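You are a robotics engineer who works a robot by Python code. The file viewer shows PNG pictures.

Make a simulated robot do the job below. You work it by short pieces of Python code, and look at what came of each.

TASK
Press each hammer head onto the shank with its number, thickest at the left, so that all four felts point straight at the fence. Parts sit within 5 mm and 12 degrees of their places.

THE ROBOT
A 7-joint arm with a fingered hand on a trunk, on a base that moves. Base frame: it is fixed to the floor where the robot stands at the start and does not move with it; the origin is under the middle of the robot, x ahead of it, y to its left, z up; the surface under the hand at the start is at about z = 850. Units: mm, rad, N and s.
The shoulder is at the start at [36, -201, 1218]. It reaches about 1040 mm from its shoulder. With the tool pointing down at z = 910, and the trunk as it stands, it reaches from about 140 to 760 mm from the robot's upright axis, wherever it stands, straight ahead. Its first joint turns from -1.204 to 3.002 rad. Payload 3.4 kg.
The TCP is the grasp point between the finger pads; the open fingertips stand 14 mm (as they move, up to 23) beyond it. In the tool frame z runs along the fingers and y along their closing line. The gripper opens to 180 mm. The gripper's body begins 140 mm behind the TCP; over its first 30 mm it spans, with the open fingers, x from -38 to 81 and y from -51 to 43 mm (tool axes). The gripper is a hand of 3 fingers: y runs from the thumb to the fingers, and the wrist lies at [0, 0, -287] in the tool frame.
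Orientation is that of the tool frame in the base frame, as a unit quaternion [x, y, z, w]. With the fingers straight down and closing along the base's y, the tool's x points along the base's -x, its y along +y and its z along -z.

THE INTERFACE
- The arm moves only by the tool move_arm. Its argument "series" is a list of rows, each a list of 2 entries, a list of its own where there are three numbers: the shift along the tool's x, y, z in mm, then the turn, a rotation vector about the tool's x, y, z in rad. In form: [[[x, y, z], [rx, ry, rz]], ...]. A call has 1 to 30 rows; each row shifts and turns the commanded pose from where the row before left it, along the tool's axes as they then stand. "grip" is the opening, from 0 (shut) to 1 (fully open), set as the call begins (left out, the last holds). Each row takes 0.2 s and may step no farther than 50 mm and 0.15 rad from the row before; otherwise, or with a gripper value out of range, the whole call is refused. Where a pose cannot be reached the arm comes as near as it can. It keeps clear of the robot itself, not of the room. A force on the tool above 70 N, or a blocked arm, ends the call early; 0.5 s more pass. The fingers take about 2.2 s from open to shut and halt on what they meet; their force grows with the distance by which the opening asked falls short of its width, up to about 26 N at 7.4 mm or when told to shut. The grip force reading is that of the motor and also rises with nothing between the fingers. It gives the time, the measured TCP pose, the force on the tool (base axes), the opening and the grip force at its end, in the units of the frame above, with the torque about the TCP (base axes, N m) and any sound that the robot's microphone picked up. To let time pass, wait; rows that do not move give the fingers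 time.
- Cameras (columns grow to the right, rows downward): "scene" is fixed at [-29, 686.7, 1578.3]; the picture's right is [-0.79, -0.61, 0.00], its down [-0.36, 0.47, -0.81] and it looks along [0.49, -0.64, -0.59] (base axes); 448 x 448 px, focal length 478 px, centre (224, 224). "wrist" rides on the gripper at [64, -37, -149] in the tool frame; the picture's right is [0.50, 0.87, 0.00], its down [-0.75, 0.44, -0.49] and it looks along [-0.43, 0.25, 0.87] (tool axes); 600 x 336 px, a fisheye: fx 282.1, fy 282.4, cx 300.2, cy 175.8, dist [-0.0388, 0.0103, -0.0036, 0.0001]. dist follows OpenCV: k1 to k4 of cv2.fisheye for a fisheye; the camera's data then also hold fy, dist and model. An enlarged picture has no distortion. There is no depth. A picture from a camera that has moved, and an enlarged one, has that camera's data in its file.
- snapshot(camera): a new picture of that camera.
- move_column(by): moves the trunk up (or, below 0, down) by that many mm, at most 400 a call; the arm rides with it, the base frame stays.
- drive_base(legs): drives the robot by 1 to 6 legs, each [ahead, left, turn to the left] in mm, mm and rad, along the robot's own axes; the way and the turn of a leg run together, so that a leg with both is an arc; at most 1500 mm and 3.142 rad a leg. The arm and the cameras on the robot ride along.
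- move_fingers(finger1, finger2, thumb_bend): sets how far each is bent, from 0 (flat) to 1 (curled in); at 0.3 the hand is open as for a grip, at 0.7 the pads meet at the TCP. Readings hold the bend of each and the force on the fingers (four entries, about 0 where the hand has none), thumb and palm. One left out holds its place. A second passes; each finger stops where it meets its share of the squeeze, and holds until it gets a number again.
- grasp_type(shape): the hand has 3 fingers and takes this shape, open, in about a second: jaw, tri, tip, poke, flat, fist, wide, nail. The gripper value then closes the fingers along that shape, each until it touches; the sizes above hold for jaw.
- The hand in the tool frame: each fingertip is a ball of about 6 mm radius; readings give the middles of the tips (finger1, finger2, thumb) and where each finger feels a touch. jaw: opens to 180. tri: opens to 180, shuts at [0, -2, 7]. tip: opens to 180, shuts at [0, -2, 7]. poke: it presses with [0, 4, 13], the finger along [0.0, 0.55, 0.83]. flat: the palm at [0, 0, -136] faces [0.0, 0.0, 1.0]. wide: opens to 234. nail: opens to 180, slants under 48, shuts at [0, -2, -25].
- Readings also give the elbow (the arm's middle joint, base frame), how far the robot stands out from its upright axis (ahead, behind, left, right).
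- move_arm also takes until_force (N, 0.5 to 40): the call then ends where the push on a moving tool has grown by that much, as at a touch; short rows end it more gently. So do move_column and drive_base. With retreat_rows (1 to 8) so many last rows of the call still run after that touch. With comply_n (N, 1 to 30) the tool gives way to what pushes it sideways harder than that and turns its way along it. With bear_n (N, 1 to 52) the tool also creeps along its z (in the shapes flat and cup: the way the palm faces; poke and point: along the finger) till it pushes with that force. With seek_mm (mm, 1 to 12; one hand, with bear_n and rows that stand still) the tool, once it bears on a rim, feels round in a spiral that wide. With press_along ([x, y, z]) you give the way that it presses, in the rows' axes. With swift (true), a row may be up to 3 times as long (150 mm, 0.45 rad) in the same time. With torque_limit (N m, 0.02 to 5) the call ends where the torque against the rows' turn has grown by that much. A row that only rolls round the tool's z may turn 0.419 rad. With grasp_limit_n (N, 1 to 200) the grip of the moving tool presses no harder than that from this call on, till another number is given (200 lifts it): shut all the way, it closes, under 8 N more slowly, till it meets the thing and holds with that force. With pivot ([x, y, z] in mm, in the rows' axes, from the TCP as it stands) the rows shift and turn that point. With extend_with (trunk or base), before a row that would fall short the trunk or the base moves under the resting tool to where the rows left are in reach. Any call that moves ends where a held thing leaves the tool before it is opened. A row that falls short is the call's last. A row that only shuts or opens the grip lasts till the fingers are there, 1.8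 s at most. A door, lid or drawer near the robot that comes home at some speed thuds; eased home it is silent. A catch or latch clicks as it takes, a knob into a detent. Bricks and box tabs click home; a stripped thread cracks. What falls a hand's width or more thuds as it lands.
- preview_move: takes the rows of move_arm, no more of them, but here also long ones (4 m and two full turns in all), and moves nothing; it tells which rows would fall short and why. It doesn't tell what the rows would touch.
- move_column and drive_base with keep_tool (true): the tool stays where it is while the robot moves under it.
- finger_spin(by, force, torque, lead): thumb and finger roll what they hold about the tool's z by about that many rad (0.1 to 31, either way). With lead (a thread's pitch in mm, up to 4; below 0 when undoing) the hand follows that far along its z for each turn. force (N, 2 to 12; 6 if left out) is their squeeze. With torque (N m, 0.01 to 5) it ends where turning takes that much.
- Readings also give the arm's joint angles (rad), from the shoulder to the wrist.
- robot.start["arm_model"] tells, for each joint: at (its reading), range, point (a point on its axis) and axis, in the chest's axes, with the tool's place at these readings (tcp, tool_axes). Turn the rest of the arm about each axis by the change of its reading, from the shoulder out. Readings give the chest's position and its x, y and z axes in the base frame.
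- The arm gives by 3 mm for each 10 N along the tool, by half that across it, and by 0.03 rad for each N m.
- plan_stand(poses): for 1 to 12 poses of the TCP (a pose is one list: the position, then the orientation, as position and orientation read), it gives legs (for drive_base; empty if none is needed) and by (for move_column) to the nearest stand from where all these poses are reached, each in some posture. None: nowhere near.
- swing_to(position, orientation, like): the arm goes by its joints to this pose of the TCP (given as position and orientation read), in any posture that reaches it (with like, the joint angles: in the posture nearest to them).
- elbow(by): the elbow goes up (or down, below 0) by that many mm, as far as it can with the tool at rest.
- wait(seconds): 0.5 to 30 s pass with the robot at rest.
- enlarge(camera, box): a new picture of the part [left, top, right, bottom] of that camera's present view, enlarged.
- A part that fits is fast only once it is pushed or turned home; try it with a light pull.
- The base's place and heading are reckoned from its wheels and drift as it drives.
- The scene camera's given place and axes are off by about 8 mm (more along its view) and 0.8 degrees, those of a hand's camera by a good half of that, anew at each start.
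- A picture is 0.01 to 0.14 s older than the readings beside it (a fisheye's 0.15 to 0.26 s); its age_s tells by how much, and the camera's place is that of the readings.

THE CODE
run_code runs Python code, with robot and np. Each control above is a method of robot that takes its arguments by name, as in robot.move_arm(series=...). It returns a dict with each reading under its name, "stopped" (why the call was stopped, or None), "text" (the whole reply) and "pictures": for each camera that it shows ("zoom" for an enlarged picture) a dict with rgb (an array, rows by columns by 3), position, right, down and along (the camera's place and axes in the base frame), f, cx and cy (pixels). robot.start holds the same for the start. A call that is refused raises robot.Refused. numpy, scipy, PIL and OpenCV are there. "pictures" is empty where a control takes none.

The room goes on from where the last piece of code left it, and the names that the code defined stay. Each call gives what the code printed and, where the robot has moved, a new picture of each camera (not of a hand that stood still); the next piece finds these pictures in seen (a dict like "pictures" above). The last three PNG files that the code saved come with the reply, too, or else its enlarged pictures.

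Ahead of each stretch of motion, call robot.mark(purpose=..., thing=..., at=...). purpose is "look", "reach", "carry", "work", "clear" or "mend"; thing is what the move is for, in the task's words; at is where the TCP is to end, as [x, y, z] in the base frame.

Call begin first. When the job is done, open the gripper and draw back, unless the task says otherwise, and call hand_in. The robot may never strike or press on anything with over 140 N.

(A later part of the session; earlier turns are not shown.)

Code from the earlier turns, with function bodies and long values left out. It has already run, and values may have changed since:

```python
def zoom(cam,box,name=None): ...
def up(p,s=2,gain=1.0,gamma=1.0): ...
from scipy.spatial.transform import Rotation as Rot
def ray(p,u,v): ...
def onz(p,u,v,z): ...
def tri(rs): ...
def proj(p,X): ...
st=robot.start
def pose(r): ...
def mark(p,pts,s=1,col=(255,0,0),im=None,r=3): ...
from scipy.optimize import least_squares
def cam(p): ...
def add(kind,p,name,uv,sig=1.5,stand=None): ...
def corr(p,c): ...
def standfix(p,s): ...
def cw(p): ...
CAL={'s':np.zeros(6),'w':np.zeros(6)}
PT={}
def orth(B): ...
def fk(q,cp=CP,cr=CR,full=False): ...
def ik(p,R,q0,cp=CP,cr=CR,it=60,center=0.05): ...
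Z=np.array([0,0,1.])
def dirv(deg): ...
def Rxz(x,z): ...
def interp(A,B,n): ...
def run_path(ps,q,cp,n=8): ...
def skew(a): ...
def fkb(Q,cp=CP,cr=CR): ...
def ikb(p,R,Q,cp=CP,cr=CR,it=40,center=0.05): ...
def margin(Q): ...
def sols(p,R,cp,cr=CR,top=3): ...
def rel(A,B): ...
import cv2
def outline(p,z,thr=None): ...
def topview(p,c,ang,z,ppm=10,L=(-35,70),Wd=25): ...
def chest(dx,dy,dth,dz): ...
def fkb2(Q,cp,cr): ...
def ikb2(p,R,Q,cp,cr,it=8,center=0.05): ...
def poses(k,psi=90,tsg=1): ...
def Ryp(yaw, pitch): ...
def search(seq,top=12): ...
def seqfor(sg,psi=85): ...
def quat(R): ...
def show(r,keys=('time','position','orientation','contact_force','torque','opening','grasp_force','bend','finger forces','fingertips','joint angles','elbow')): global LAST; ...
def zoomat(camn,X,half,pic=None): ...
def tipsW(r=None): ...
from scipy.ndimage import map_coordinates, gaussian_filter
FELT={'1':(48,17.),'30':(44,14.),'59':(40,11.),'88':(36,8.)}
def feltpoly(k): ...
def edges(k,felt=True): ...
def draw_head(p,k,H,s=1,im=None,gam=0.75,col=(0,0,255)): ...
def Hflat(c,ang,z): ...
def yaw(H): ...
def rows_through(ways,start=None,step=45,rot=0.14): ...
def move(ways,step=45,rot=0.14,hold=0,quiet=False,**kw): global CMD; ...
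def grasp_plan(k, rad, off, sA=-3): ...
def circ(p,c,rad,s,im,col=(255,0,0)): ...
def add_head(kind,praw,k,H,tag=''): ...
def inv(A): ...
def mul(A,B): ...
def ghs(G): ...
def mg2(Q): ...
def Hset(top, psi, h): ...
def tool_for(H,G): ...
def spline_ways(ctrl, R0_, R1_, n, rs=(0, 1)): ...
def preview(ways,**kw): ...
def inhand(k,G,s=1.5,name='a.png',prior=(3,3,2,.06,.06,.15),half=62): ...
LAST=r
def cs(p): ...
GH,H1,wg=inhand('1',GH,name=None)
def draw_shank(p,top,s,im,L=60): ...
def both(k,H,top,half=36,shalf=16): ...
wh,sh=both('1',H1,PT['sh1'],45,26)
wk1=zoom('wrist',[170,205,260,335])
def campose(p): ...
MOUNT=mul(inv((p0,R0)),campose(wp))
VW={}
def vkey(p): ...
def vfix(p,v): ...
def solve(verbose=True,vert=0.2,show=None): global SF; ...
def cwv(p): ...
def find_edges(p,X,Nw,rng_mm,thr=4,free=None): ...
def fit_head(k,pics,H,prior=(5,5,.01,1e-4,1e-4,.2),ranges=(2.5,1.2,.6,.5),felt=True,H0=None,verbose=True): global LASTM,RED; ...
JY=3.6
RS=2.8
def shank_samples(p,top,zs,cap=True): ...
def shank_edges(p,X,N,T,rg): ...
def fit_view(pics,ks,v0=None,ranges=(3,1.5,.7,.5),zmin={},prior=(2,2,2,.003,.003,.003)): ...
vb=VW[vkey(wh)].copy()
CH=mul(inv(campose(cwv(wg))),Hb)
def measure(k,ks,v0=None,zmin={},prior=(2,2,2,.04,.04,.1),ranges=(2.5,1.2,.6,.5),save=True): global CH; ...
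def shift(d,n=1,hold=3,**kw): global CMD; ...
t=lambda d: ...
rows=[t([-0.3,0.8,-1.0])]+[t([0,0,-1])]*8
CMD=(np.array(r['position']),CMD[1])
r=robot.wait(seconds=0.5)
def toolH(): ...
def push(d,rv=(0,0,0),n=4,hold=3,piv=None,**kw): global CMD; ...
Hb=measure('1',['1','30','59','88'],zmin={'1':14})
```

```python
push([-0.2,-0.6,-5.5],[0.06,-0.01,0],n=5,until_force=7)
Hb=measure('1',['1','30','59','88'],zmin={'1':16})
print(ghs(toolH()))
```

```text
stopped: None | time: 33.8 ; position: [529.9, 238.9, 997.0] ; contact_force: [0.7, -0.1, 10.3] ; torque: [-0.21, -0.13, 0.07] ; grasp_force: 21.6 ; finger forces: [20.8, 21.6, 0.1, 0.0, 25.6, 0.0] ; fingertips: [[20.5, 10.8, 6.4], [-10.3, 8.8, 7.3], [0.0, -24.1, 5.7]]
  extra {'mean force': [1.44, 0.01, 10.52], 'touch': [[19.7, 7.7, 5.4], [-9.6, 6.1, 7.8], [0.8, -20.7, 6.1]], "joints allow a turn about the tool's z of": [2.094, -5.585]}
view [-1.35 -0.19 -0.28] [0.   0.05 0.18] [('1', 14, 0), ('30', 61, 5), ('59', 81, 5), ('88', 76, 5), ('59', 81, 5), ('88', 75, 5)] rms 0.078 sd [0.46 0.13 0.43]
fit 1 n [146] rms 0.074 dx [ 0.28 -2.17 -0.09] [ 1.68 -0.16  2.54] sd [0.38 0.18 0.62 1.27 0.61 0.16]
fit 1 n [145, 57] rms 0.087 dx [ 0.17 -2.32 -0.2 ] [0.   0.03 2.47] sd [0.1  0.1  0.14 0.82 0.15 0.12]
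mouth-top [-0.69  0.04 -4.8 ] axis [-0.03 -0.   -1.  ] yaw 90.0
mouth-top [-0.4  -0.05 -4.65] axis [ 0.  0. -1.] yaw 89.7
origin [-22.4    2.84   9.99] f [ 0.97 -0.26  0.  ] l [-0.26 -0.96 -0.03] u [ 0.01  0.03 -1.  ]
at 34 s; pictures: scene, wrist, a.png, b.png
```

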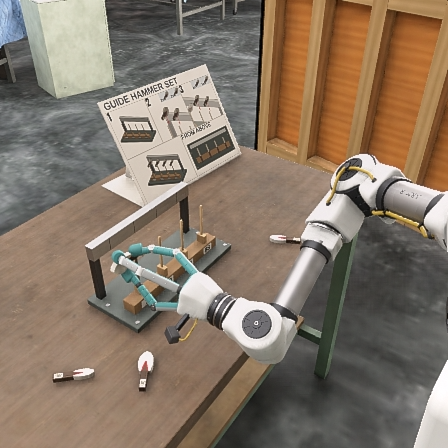

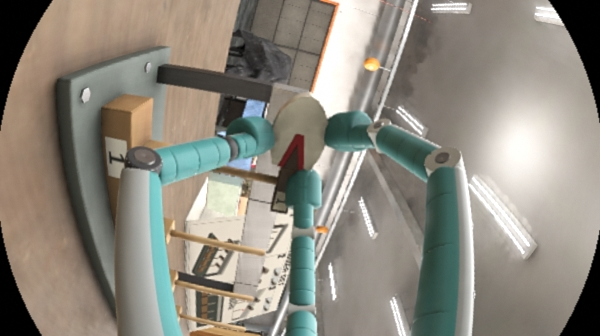

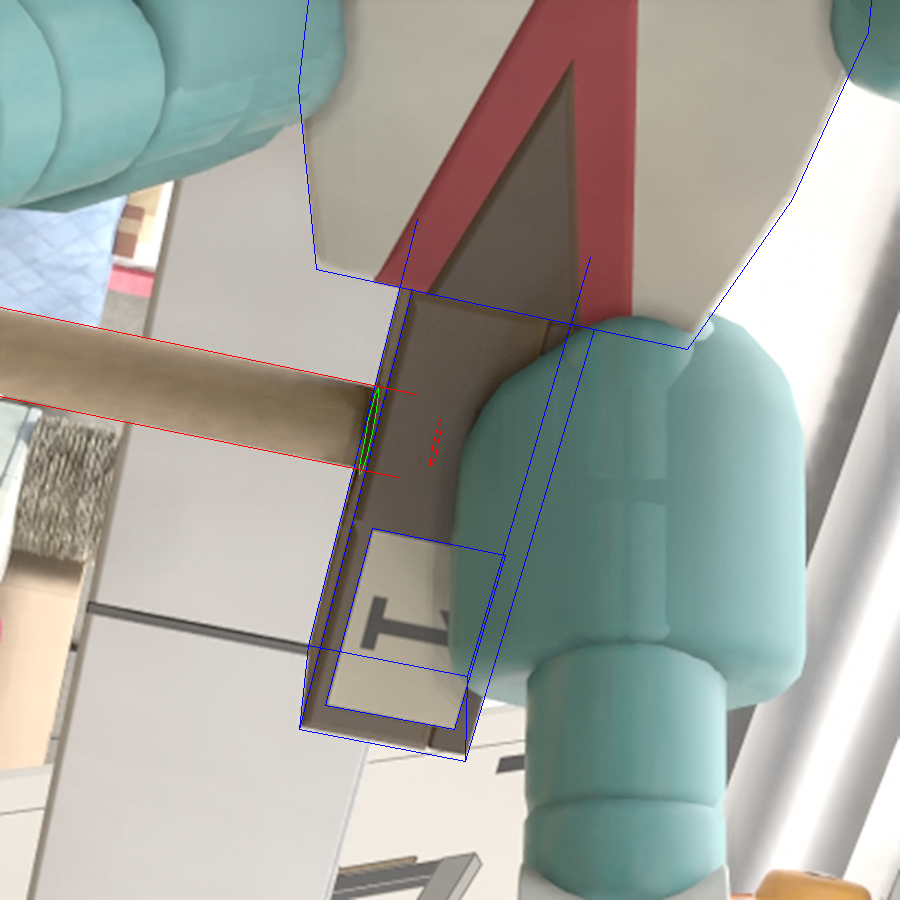

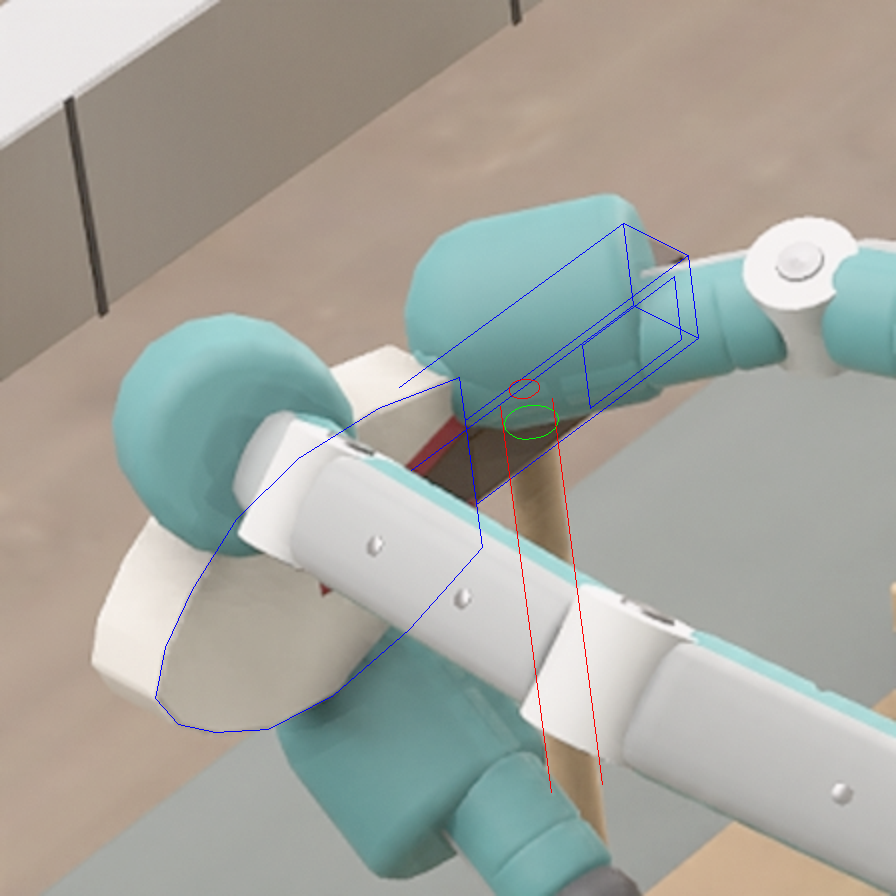

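```python
from scipy.spatial import cKDTree
def hand_spheres(r):
    t=np.radians(np.interp(r,[7,38,96],[46,35,0])); ax=np.array([-np.sin(t),np.cos(t)]); no=np.array([np.cos(t),np.sin(t)]); b=np.array([r,7.])
    j2=b-36*ax; j1=np.array([np.interp(r,[7,38,96],[52,66,76]),np.interp(r,[7,38,96],[-66,-72,-80])]); j0=np.array([28,-140.])
    S=[(b,6)]+[(b+5*no-d*ax,11) for d in(5,10,15)]
    for A,B,rad in((b,j2,6.5),(j2,j1,7.5),(j1,j0,8)):
        S+=[(A+(B-A)*u,rad) for u in np.linspace(0.1,1,8)]
    out=[]
    for a in(30,150,270):
        d=dirv(a); out+=[[d[0]*c[0],d[1]*c[0],c[1],rad] for c,rad in S]
    out+=[[0,0,z,48] for z in(-180,-215,-250)]+[[0,0,-287,62],[66,-38,-160,24],[45,-26,-165,16]]
    return np.array(out)
def head_cloud(k,H):
    fp=feltpoly(k); S,L=np.meshgrid(np.arange(-22,63,1.5),np.arange(-17,17.1,1.)); P=np.c_[S.ravel(),L.ravel()]
    ins=np.array([(p[0]<=14 and abs(p[1])<=6) or cv2.pointPolygonTest(fp.astype(np.float32),(float(p[0]),float(p[1])),False)>=0 for p in P]); P=P[ins]
    return np.concatenate([np.c_[P,np.full(len(P),u)] for u in(-5,0,5)])@H[1].T+H[0]
def jig_cloud():
    out=[]
    for k in FELT: out+=[PT['sh'+k]-Z*z+2.8*dirv(a) for z in range(0,82,2) for a in(0,90,180,270)]
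    f=dirv(JY);l=dirv(JY+90);o=(PT['sh1']+PT['sh88'])/2
    out+=[np.array([*(o+f*a+l*b)[:2],z]) for a in(70,79,88) for b in range(-150,151,3) for z in(966,975,984,993,1002)]
    out+=[np.array([*(o+f*a+l*b)[:2],z]) for a in(-15,0,15) for b in range(-140,141,4) for z in(888,911)]
    return np.array(out)
def clearance(ways,r,clouds,start=None):
    A=start or CMD; res={}
    T={n:cKDTree(c) for n,c in clouds.items()}; out=[]
    for i,B in enumerate(ways):
        S=hand_spheres(r[i] if np.ndim(r) else r); m={n:1e9 for n in T}; m['table']=1e9
        for P in interp(A,B,4):
            X=S[:,:3]@P[1].T+P[0]
            for n,t in T.items(): m[n]=min(m[n],(t.query(X)[0]-S[:,3]).min())
            m['table']=min(m['table'],(X[:,2]-S[:,3]).min()-850)
        out.append(m); A=B
    for n in out[0]: print(n,[int(o[n]) for o in out])
def top_pose(k,H,dz=0,s=0.):
    f=H[1][:,0].copy(); f[2]=0; R=Rxz(f,-Z); return H[0]+R[:,0]*s+R[:,1]*4.0+Z*(6+dz),R
def rollover(k,H,A):
    B=top_pose(k,H,26); z=A[1][:,2]
    W=[(A[0]-z*10,A[1])]
    W+=spline_ways([W[0][0],A[0]-z*32+Z*8,(A[0]+B[0])/2-z*22+Z*40,B[0]+Z*14,B[0]],A[1],B[1],14,(0.0,0.92))
    return W
A=(CMD[0],Rot.from_rotvec([-0.1,0,0]).as_matrix()@CMD[1])
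ways=rollover('1',Hb,A)
clearance(ways,34,{'head':head_cloud('1',Hb),'jig':jig_cloud()},A)
r=preview([A]+ways+[top_pose('1',Hb),(top_pose('1',Hb)[0],Ryp(JY,0))])
```

```text
head [1, 4, 8, 12, 15, 18, 20, 22, 22, 21, 19, 17, 14, 11, 10]
jig [13, 17, 21, 25, 28, 32, 34, 35, 35, 35, 36, 36, 36, 35, 32]
table [74, 77, 90, 100, 108, 117, 126, 133, 140, 146, 151, 155, 158, 161, 158]
29 rows: every row is in reach
fingertips at the last pose, as now bent (base frame): [[564.0, 209.0, 987.0], [533.0, 209.0, 986.0], [541.0, 243.0, 987.0]]
at 34 s; pictures: scene, wrist
```

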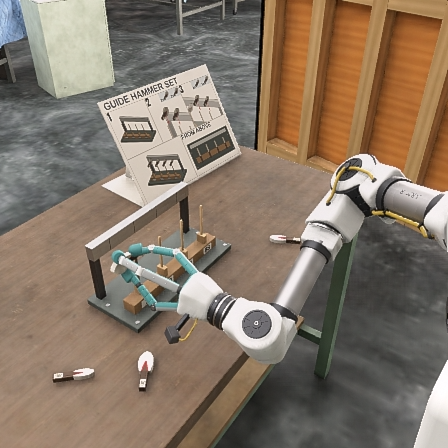

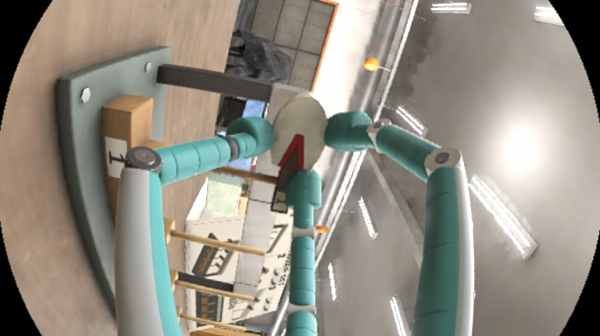

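```python
robot.mark(purpose='clear',thing='hammer head 1',at=[float(x) for x in ways[0][0]])
push([0,0,0.5],[-0.09,0,0],n=2,hold=0,piv=np.array([0,-4,8.]))
r=robot.move_arm(series=[[[0,0,0],[0,0,0]]]*4,grip=0.335); show(r)
CH=mul(inv(campose(cw(robot.snapshot(camera='wrist')['pictures']['wrist']))),Hb)
Hb=measure('1',['1','30','59','88'],zmin={'1':16})
```

```text
stopped: None | time: 34.8 ; position: [528.4, 239.3, 994.6] ; contact_force: [2.8, 0.0, 6.9] ; torque: [-0.15, -0.1, 0.02] ; grasp_force: 21.9 ; finger forces: [19.9, 20.2, 0.1, 0.0, 25.9, 0.1] ; fingertips: [[20.5, 10.8, 6.4], [-10.4, 7.7, 6.8], [0.0, -24.1, 5.7]]
  extra {'touch': [[20.0, 7.8, 5.6], [-10.9, 5.1, 7.7], [1.3, -20.6, 6.1]], "joints allow a turn about the tool's z of": [2.269, -5.585]}
stopped: None | time: 37.5 ; position: [528.5, 240.3, 996.2] ; orientation: [0.522, 0.465, 0.562, 0.443] ; contact_force: [-0.1, 0.2, -0.6] ; torque: [0.01, -0.02, 0.04] ; opening: 61.0 ; grasp_force: 0.1 ; bend: [0.57, 0.56, 0.57] ; finger forces: [0.0, 0.0, 0.0, 0.0, 0.0, 0.1] ; fingertips: [[31.8, 18.4, 6.8], [-32.6, 19.9, 6.6], [-0.3, -34.8, 7.1]] ; joint angles: [1.363, 0.642, -2.135, 2.094, -0.613, -1.607, 2.217] ; elbow: [244.8, -114.7, 1112.0]
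  extra {'mean force': [-0.16, 0.11, 0.9], "joints allow a turn about the tool's z of": [2.269, -5.585]}
view [-0.06  0.23  0.06] [-0.07 -0.    0.11] [('1', 17, 0), ('30', 64, 5), ('59', 81, 5), ('88', 70, 5), ('59', 80, 4), ('88', 73, 5)] rms 0.09 sd [0.43 0.12 0.45]
fit 1 n [191] rms 0.068 dx [-0.43  0.74  0.06] [2.34 0.76 1.63] sd [0.3  0.16 0.48 1.18 0.53 0.13]
fit 1 n [185, 141] rms 0.081 dx [-0.63  0.47 -0.2 ] [-0.22  0.69  1.68] sd [0.06 0.05 0.05 0.32 0.11 0.09]
mouth-top [-0.56 -0.09 -5.23] axis [-0.04 -0.03 -1.  ] yaw 89.1
mouth-top [-0.02 -0.26 -4.96] axis [ 0.01 -0.03 -1.  ] yaw 89.1
at 38 s; pictures: scene, wrist, a.png, b.png
```

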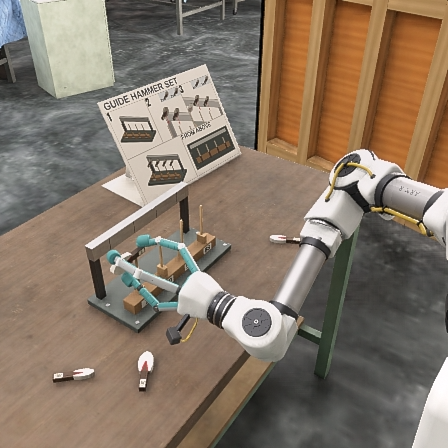

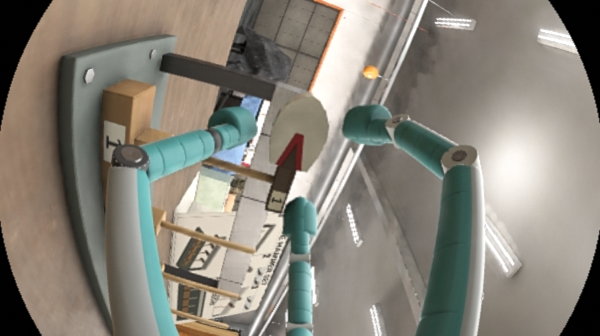

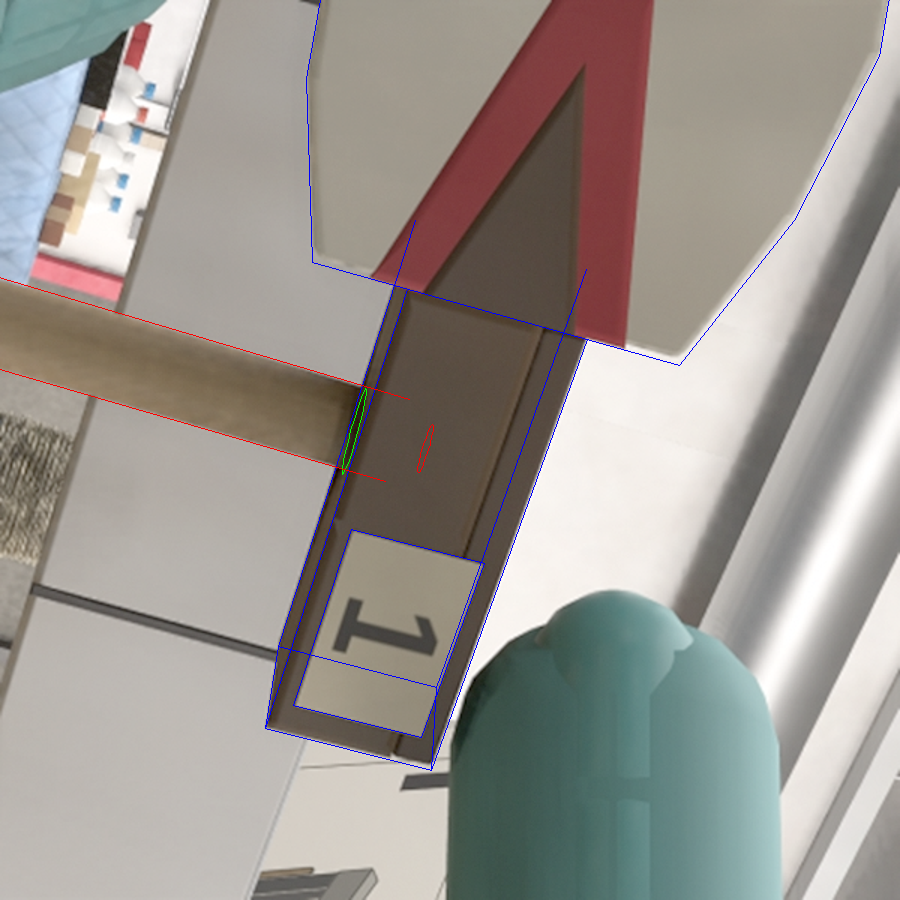

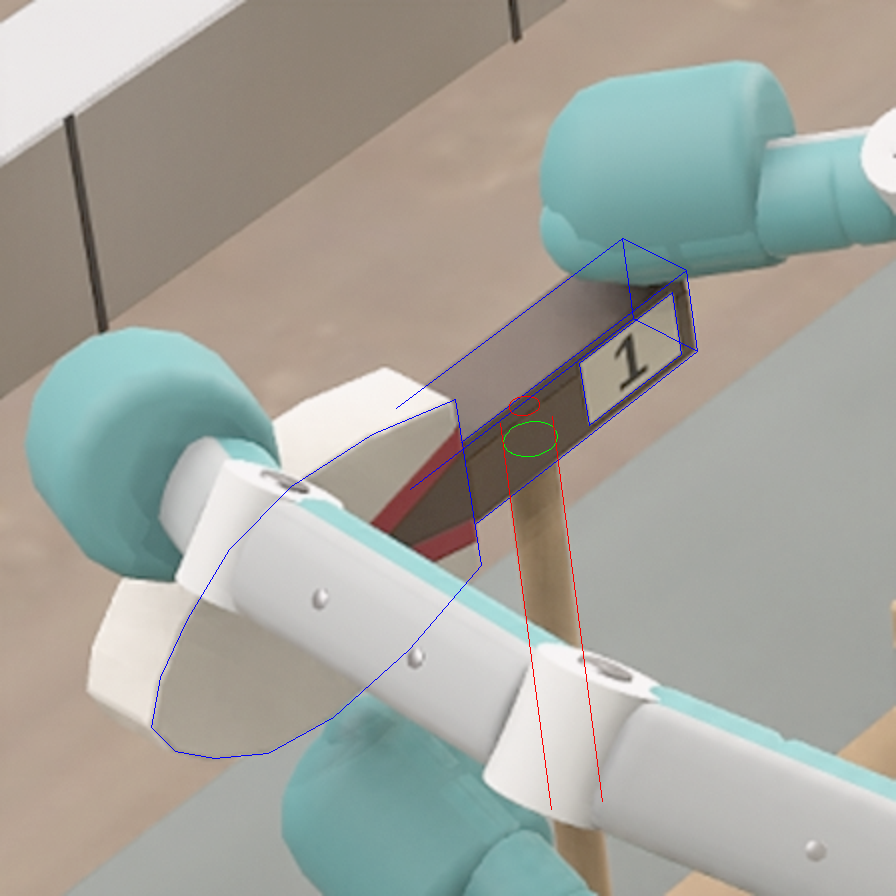

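```python
CMD=pose(LAST)
ways=rollover('1',Hb,CMD)
robot.mark(purpose='reach',thing='hammer head 1',at=[float(x) for x in top_pose('1',Hb)[0]])
r=move(ways,hold=3)
HP={'1':Hb}
def zat(c,X,h,pic=None):
    pic=pic or (st['pictures']['scene'] if c=='scene' else robot.snapshot(camera='wrist')['pictures']['wrist'])
    q=cw(pic) if c=='wrist' else cs(pic); u,v=proj(q,X); Wd,Ht=(448,448) if c=='scene' else (600,336)
    u=int(round(np.clip(u,h,Wd-h))); v=int(round(np.clip(v,h,Ht-h))); return zoom(c,[u-h,v-h,u+h,v+h])
w=zat('wrist',Hb[0]+15*Hb[1][:,0],62); s=zat('scene',Hb[0]+12*Hb[1][:,0]+Z*10,30)
draw_shank(cw(w),PT['sh1'],1.5,draw_head(cw(w),'1',Hb,1.5,gam=.6)).save('a.png'); im=draw_head(cs(s),'1',Hb,2,gam=.6)
for t in tipsW(): circ(cs(s),t,6,2,im)
im.save('b.png')
```

```text
stopped: None | time: 41.2 ; position: [544.6, 216.7, 1020.1] ; orientation: [0.69, 0.724, 0.0, -0.004] ; contact_force: [0.5, 0.0, 1.0] ; torque: [0.04, 0.03, -0.01] ; opening: 61.0 ; grasp_force: 0.2 ; bend: [0.57, 0.56, 0.57] ; finger forces: [0.1, 0.0, 0.1, 0.1, 0.0, 0.1] ; fingertips: [[31.8, 18.4, 6.8], [-32.6, 19.9, 6.6], [-0.3, -34.8, 7.1]] ; joint angles: [1.89, 0.456, -1.658, 1.541, 1.801, -1.602, 1.026] ; elbow: [286.1, -45.5, 1291.7]
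  extra {'mean force': [0.04, 0.27, -0.25], "joints allow a turn about the tool's z of": [2.269, -4.014]}
at 41 s; pictures: scene, wrist, a.png, b.png
```

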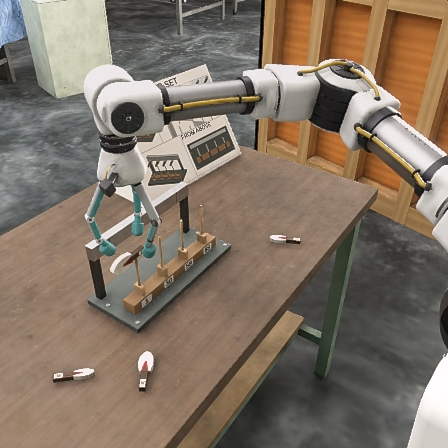

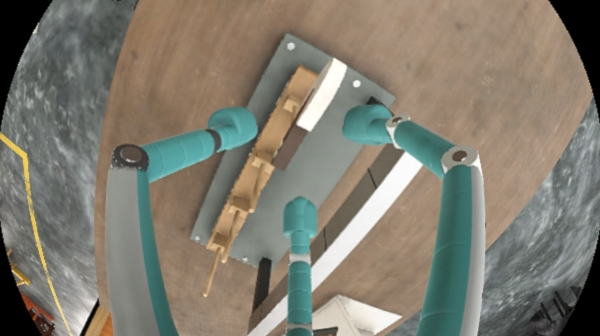

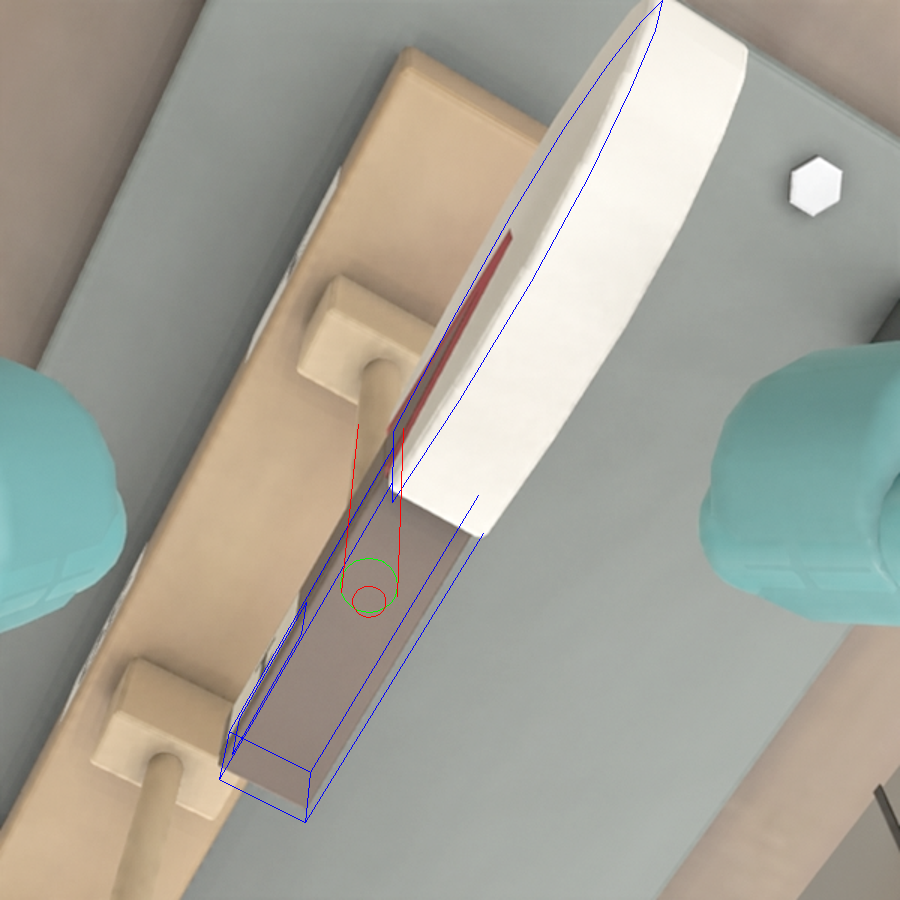

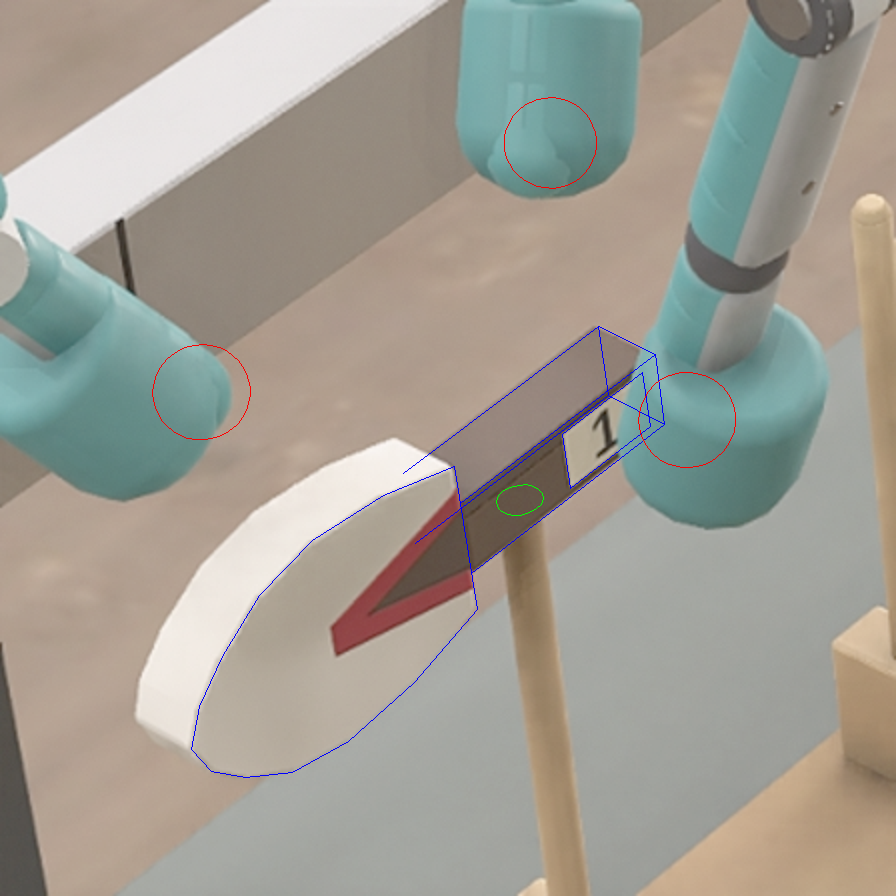

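```python
def corner_offset(w,H,k,obs,s=1.5):
    o=[]
    for X,uv in obs:
        P=H[0]+H[1]@np.array(X,float); o.append(onz(cw(w),uv[0]/s,uv[1]/s,P[2])-P)
    print(np.array(o).round(1)); return np.mean(o,0)
off=corner_offset(w,Hb,'1',[((14,-12.2,-5),(482,540)),((14,-12.2,5),(388,491)),((-22,-6,-5),(303,809)),((-22,-6,5),(219,765))])
B=top_pose('1',Hb); B=(B[0]+off,B[1]); print(B[0])
r=move([B],step=9,grip=0.2,quiet=True)
r=robot.move_arm(series=[[[0,0,0],[0,0,0]]]*8,grip=0,grasp_limit_n=15); show(r)
w=zat('wrist',Hb[0]+15*Hb[1][:,0],62); s=zat('scene',Hb[0]+12*Hb[1][:,0]+Z*10,30)
H=fit_head('1',[cs(s)],Hb,prior=(.3,3,.3,.04,.2,.04)); print(H[0]+6*H[1][:,1]-PT['sh1'],H[1][:,1],yaw(H)-JY)
draw_head(cw(w),'1',H,1.5,gam=.6).save('a.png'); draw_head(cs(s),'1',H,2,gam=.6).save('b.png')
```

```text
[[-1.1  1.   0. ]
 [-0.9  0.7  0. ]
 [-1.   1.2  0. ]
 [-0.9  1.4  0. ]]
[543.2  219.88 998.76]
stopped: None | time: 45.8 ; position: [544.5, 219.9, 993.0] ; orientation: [0.69, 0.724, 0.0, -0.003] ; contact_force: [1.8, 1.5, -4.6] ; torque: [0.0, -0.1, 0.03] ; opening: 9.6 ; grasp_force: 15.0 ; bend: [0.7, 0.71, 0.66] ; finger forces: [11.3, 13.9, 0.0, 0.0, 15.0, 0.0] ; fingertips: [[5.4, 2.8, 5.5], [-0.8, 3.0, 6.6], [0.0, -12.3, 6.1]] ; joint angles: [1.908, 0.463, -1.71, 1.574, 1.808, -1.55, 1.04] ; elbow: [289.5, -50.3, 1286.2]
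  extra {'mean force': [0.52, 0.0, -0.18], 'touch': [[4.3, 1.1, 4.8], [-1.2, 0.7, 4.4], [0.4, -11.4, 2.6]], "joints allow a turn about the tool's z of": [2.269, -4.014]}
fit 1 n [26] rms 0.128 dx [ 0.04  0.87 -0.02] [-0.28  1.99  0.73] sd [0.29 0.71 0.29 0.66 0.91 1.68]
[ 0.04 -0.32 -5.82] [ 0.01 -0.04 -1.  ] 87.1364530441903
at 46 s; pictures: scene, wrist, a.png, b.png
```

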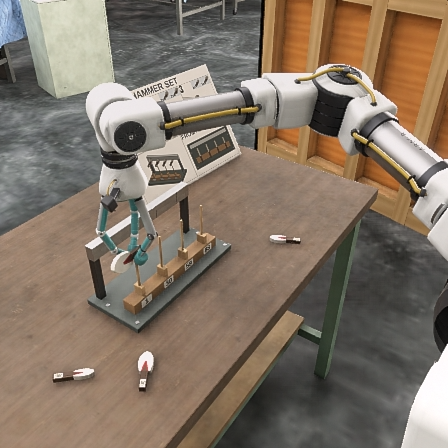

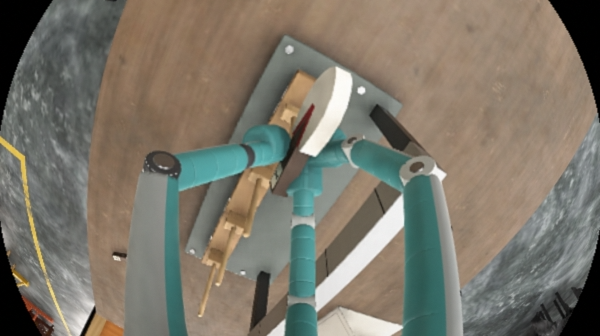

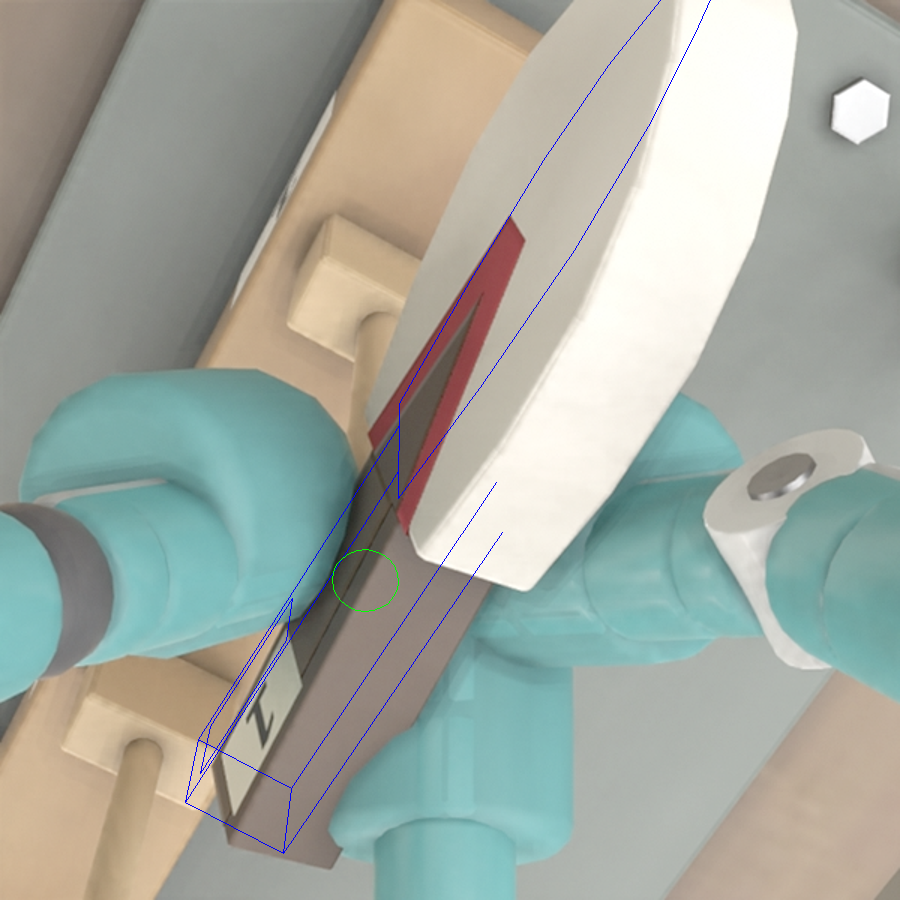

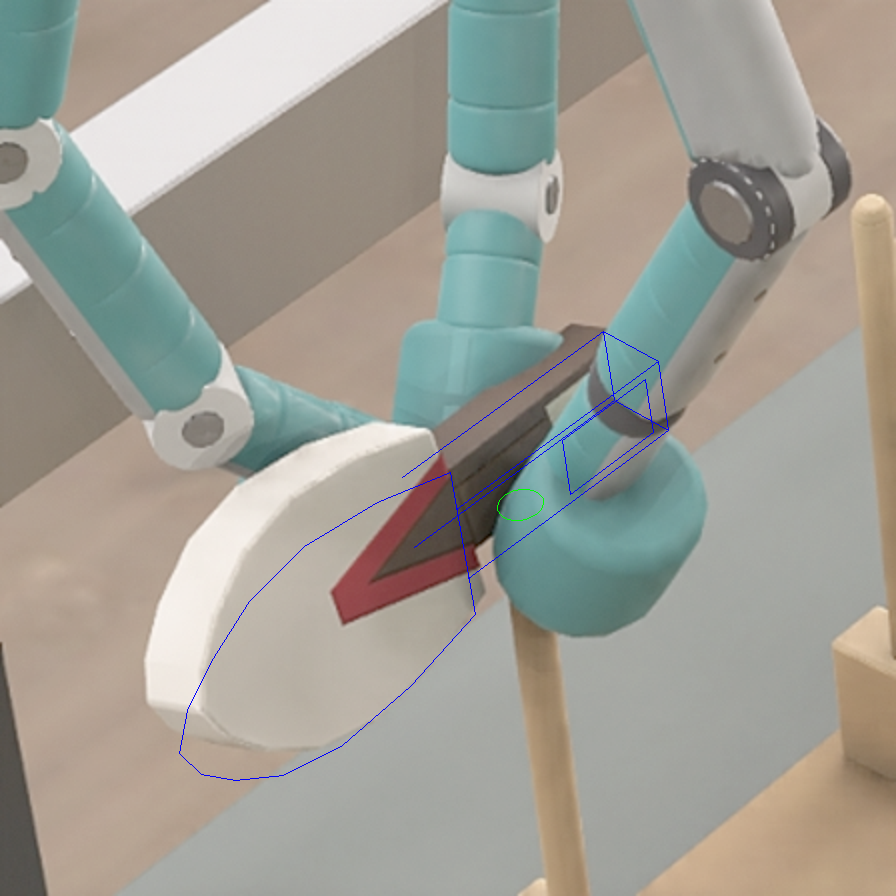

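```python
def pnp_head(obs,H):
    def Hx(x): return H[0]+x[:3],Rot.from_rotvec(x[3:]).as_matrix()@H[1]
    def res(x):
        o,R=Hx(x); return np.concatenate([proj(p,o+R@np.array(X,float))-np.array(uv)/s_ for p,X,uv,s_ in obs])
    so=least_squares(res,np.zeros(6),x_scale=[1,1,1,.02,.02,.02]); print('pnp rms',np.sqrt(np.mean(so.fun**2))); return Hx(so.x)
W_=cw(w);S_=cs(s)
obs=[(W_,(38,2.5,5),(510,215),1.5),(W_,(38,-2.5,5),(525,240),1.5),(W_,(14,8.4,5),(368,436),1.5),(W_,(14,-8.4,5),(407,533),1.5),(W_,(-19.5,-4.6,5),(236,813),1.5),(W_,(-4.4,-4.6,5),(301,686),1.5),(W_,(14,-12.2,-5),(526,590),1.5),
(S_,(38,-2.5,5),(332,594),2),(S_,(38,2.5,5),(343,624),2),(S_,(14,-8.4,5),(443,456),2),(S_,(14,8.4,5),(480,566),2)]
Ht=pnp_head(obs,Hb); print(Ht[0]+6*Ht[1][:,1]-PT['sh1'],Ht[1][:,1],yaw(Ht)-JY)
Ht=fit_head('1',[S_],Ht,prior=(1,1,1,.04,.04,.04),ranges=(1,.6,.5)); print(Ht[0]+6*Ht[1][:,1]-PT['sh1'],Ht[1][:,1],yaw(Ht)-JY)
im=draw_shank(W_,PT['sh1'],1.5,draw_head(W_,'1',Ht,1.5,gam=.6)); im2=draw_shank(S_,PT['sh1'],2,draw_head(S_,'1',Ht,2,gam=.6))
r=robot.wait(seconds=0.5); show(r)
for t in tipsW(): circ(W_,t,6,1.5,im); circ(S_,t,6,2,im2)
im.save('a.png'); im2.save('b.png'); print(tipsW()-PT['sh1'])
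print([Ht[1].T@(t-Ht[0]) for t in tipsW()])
```

```text
pnp rms 2.288610900514261
[-0.4  -0.89 -4.02] [-0.25  0.02 -0.97] 93.12658321017979
fit 1 n [149] rms 0.104 dx [ 0.47 -0.32 -0.77] [-0.11  0.23  0.16] sd [0.61 0.46 0.68 0.49 0.41 0.43]
[ 0.38 -0.35 -3.88] [-0.25  0.02 -0.97] 92.94177339007372
stopped: None | time: 46.3 ; position: [544.8, 219.9, 993.1] ; orientation: [0.69, 0.723, 0.0, -0.003] ; contact_force: [2.2, 2.3, -4.1] ; torque: [0.02, -0.07, -0.03] ; opening: 9.3 ; grasp_force: 15.1 ; bend: [0.7, 0.71, 0.66] ; finger forces: [12.0, 15.2, 0.0, 0.1, 15.0, 0.0] ; fingertips: [[5.4, 2.8, 5.5], [-0.4, 1.7, 5.8], [0.0, -12.3, 6.1]] ; joint angles: [1.908, 0.464, -1.71, 1.574, 1.808, -1.548, 1.04] ; elbow: [289.5, -50.3, 1286.2]
  extra {'mean force': [2.02, 2.18, -3.84], 'touch': [[3.8, -0.2, 4.6], [-0.2, 1.4, 4.4], [0.3, -10.8, 2.6]]}
[[ 7.06  6.76 -4.11]
 [ 6.23  0.91 -4.43]
 [-7.77  0.66 -4.67]]
[array([ 6.28,  4.7 , -7.35]), array([ 0.56,  5.11, -5.92]), array([1.9 , 8.81, 7.53])]
at 46 s; pictures: scene, wrist, a.png, b.png
```

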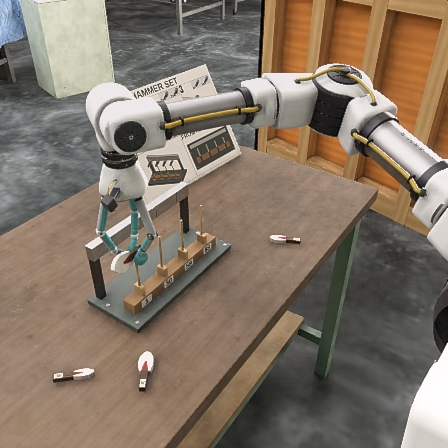

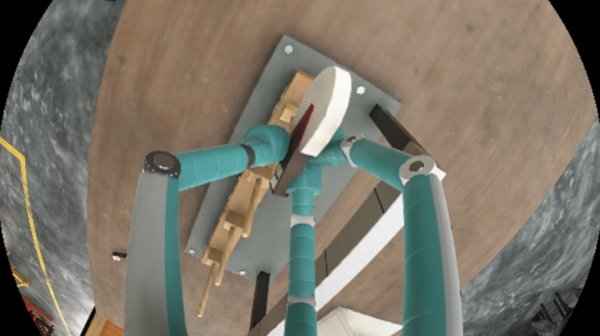

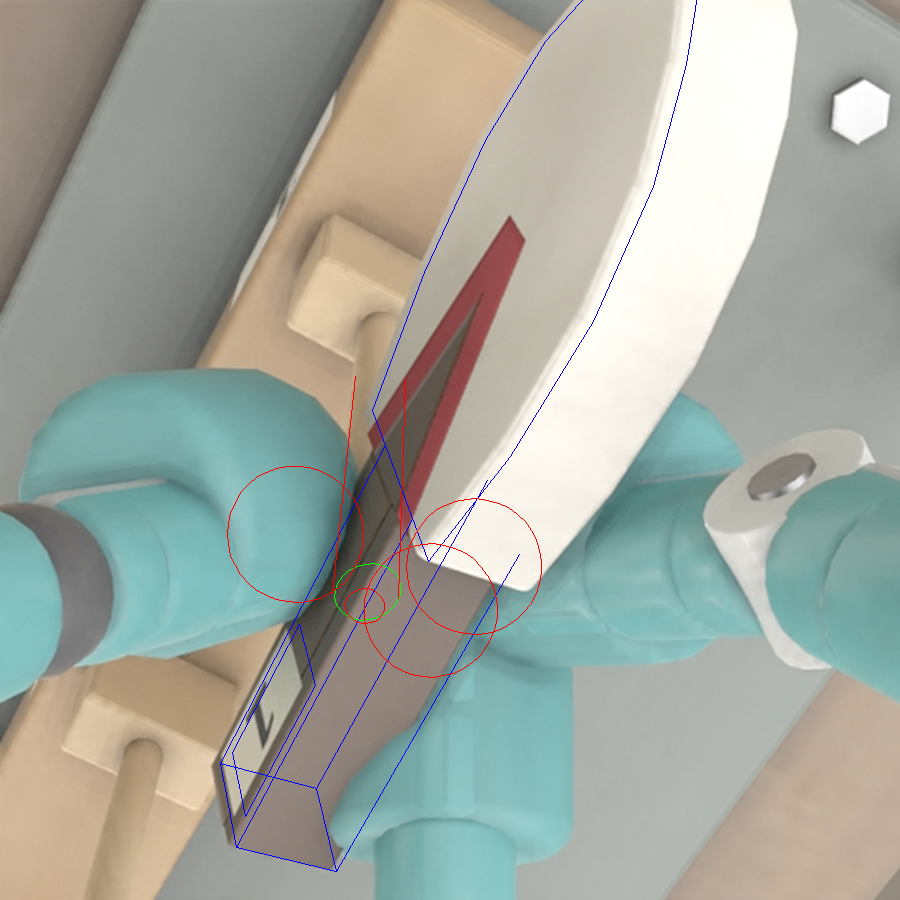

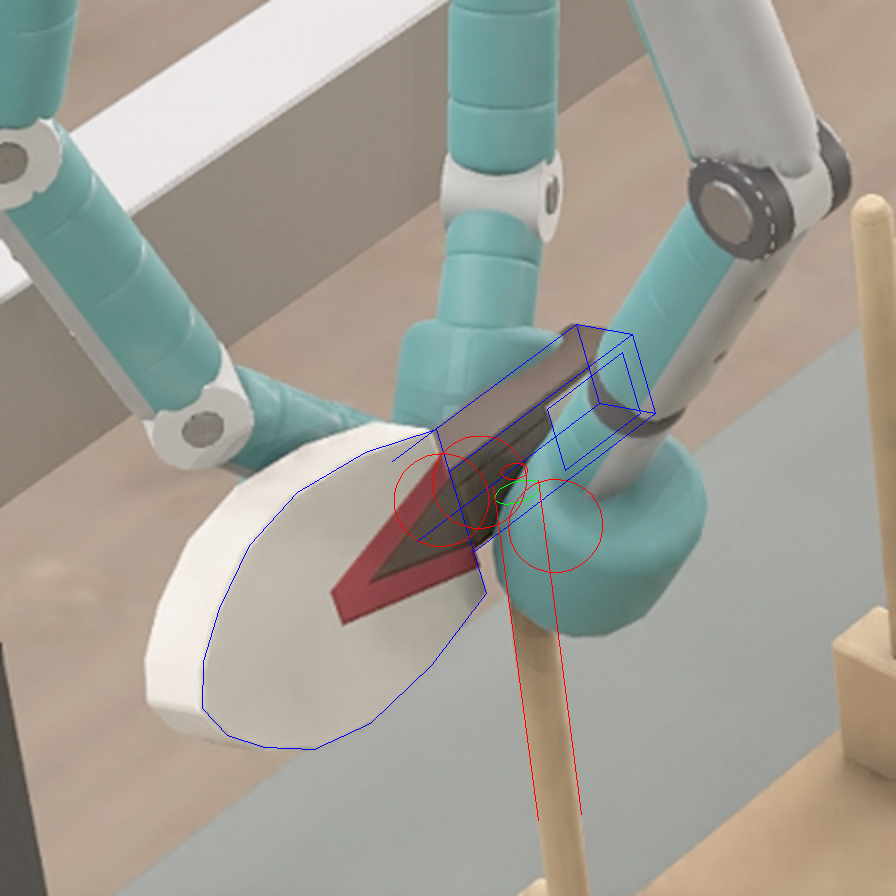

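```python
robot.mark(purpose='mend',thing='hammer head 1',at=[544,220,1000])
r=robot.move_arm(series=[[[0,0,0],[0,0,0]]]*3,grip=0.2); show(r)
w=zat('wrist',Hb[0]+15*Hb[1][:,0],62); s=zat('scene',Hb[0]+12*Hb[1][:,0]+Z*10,30)
draw_head(cw(w),'1',Hb,1.5,gam=.6).save('a.png'); draw_head(cs(s),'1',Hb,2,gam=.6).save('b.png')
```

```text
stopped: None | time: 49.6 ; position: [545.0, 219.1, 991.7] ; orientation: [0.69, 0.724, 0.0, -0.003] ; contact_force: [-0.1, 0.0, -0.3] ; torque: [0.0, 0.0, 0.0] ; opening: 37.7 ; grasp_force: 0.1 ; bend: [0.62, 0.62, 0.61] ; finger forces: [0.1, 0.0, 0.0, 0.0, 0.0, 0.0] ; fingertips: [[20.7, 12.2, 7.1], [-21.2, 12.8, 6.9], [0.1, -25.2, 7.0]] ; joint angles: [1.902, 0.457, -1.71, 1.564, 1.805, -1.55, 1.035] ; elbow: [288.3, -47.8, 1282.3]
  extra {'mean force': [0.38, 0.31, -0.99], "joints allow a turn about the tool's z of": [2.269, -4.014]}
at 50 s; pictures: scene, wrist, a.png, b.png
```

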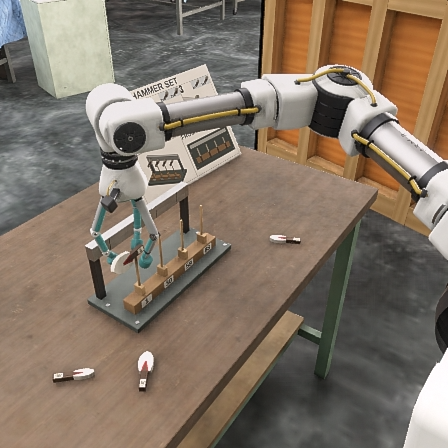

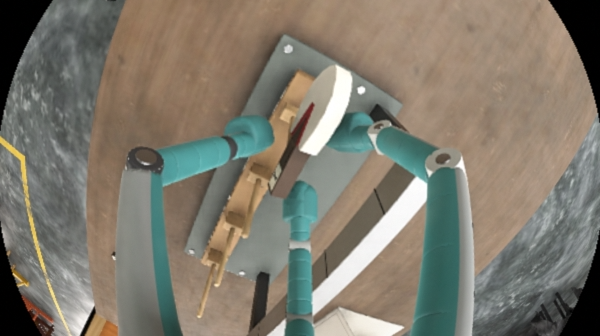

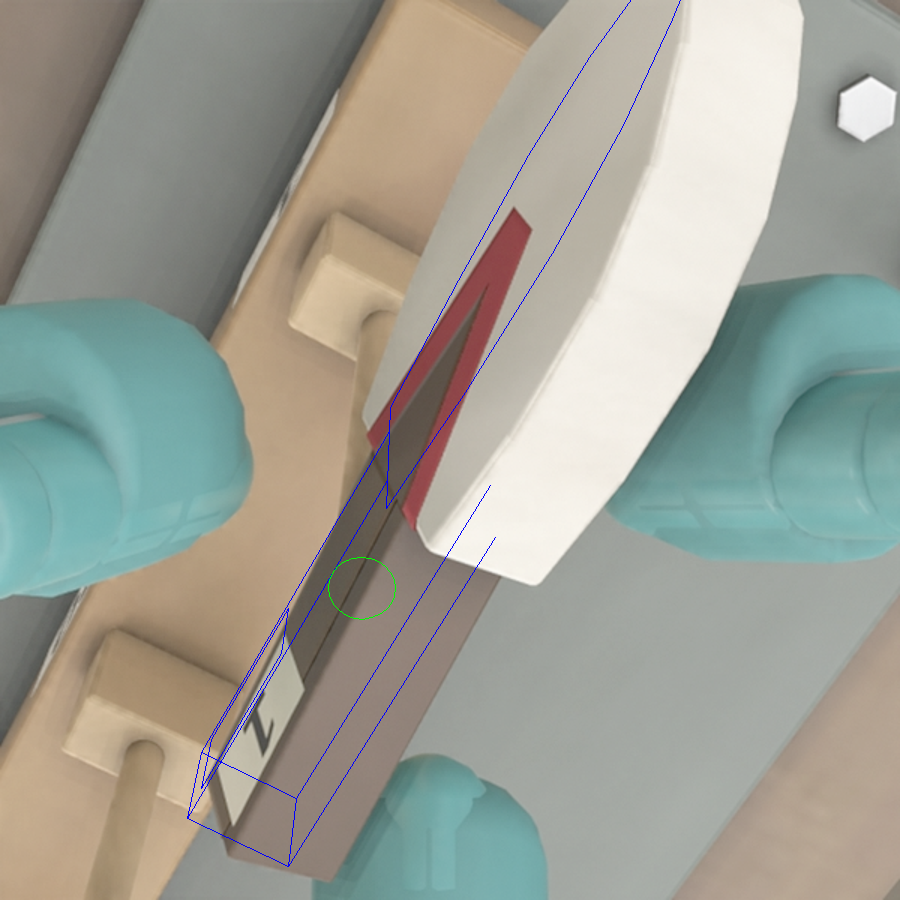

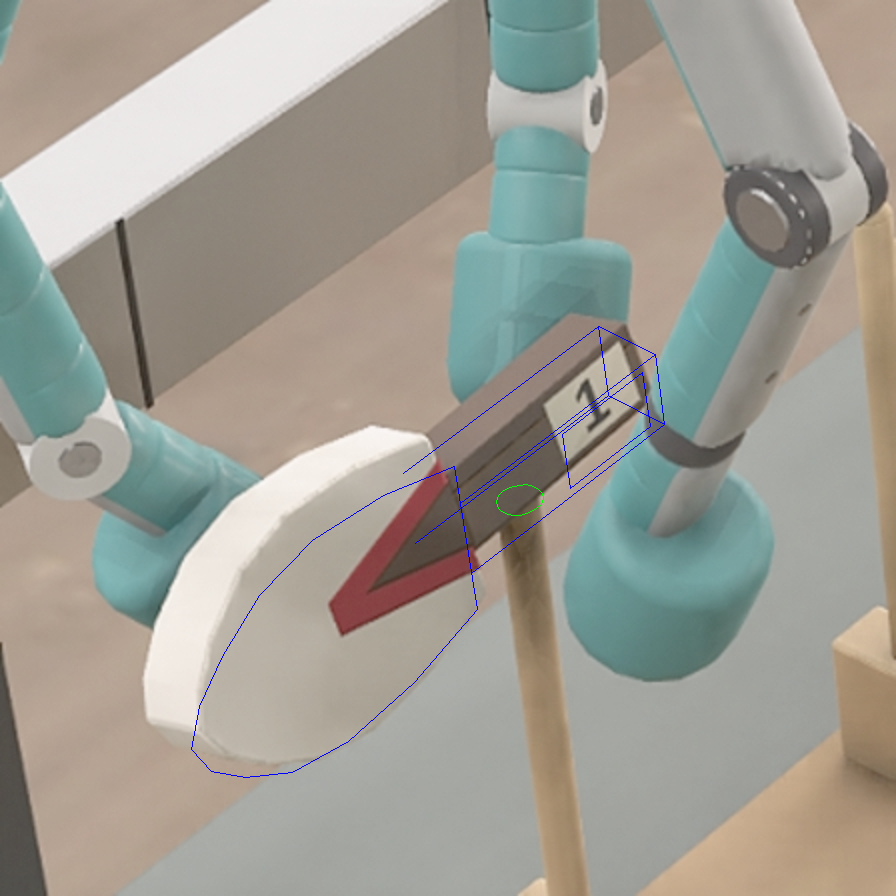

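```python
Ht=fit_head('1',[cs(s)],Ht,prior=(.5,1,.5,.04,.04,.04),ranges=(2,1,.6,.5)); print(Ht[0]+6*Ht[1][:,1]-PT['sh1'],Ht[1][:,1],yaw(Ht)-JY)
def view_pnp(w,obs,s=1.5,prior=(3,3,3,.003,.003,.003)):
    def res(v): return np.concatenate([(proj(vfix(cw(w),v),X)-np.array(uv)/s)/1.2 for X,uv in obs]+[v/np.array(prior)])
    so=least_squares(res,np.zeros(6),x_scale=[1,1,1,.003,.003,.003]); VW[vkey(w)]=so.x; print('view',so.x[:3],np.degrees(so.x[3:]),'res',so.fun[:-6].round(1)); return so.x
hp=lambda H,X: H[0]+H[1]@np.array(X,float)
v=view_pnp(w,[(PT['boltFL'],(866.5,108)),(PT['ft30'],(144,757)),(hp(Ht,(38,2.5,5)),(514,208)),(hp(Ht,(38,-2.5,5)),(532,231)),(hp(Ht,(14,8.4,5)),(367,437)),(hp(Ht,(-19.5,-4.6,5)),(233,824)),(hp(Ht,(-4.4,-4.6,5)),(304,690))])
Ht=fit_head('1',[cs(s),cwv(w)],Ht,prior=(.5,1,.5,.04,.04,.04),ranges=(1,.6,.5)); print(Ht[0]+6*Ht[1][:,1]-PT['sh1'],Ht[1][:,1],yaw(Ht)-JY)
def true_tool(w): return mul(campose(cwv(w)),inv(mul(MOUNT,(CAL['w'][:3],Rot.from_rotvec(CAL['w'][3:]).as_matrix()))))
TT=true_tool(w); print('tool',TT[0],LAST['position'])
tw=np.array(LAST['fingertips'])@TT[1].T+TT[0]; print([Ht[1].T@(t-Ht[0]) for t in tw])
im=draw_shank(cwv(w),PT['sh1'],1.5,draw_head(cwv(w),'1',Ht,1.5,gam=.6)); im2=draw_shank(cs(s),PT['sh1'],2,draw_head(cs(s),'1',Ht,2,gam=.6))
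for t in tw: circ(cwv(w),t,6,1.5,im); circ(cs(s),t,6,2,im2)
im.save('a.png'); im2.save('b.png')
```

```text
fit 1 n [192] rms 0.091 dx [-0.14 -0.65 -0.02] [-0.02  1.38  4.06] sd [0.32 0.25 0.37 0.4  0.19 0.17]
[ 0.62 -0.93 -3.27] [-0.24 -0.05 -0.97] 92.59462589309696
view [1.03 0.35 2.22] [0.18 0.23 0.05] res [ 0.  -0.4 -0.7 -1.1 -0.1  0.4 -0.7 -0.5  0.5  0.5  0.3  1.2  0.5 -0.7]
fit 1 n [187, 175] rms 0.105 dx [0.03 0.02 0.06] [0.85 0.34 0.29] sd [0.06 0.06 0.03 0.13 0.07 0.13]
[ 0.47 -0.95 -3.25] [-0.25 -0.06 -0.97] 92.3408385892338
tool [546.12 220.18 992.26] [545.0, 219.1, 991.7]
[array([ 22.04,   3.54, -18.87]), array([-19.8 ,   5.51, -17.65]), array([ 3.51, 13.85, 18.19])]
at 50 s; pictures: a.png, b.png
```

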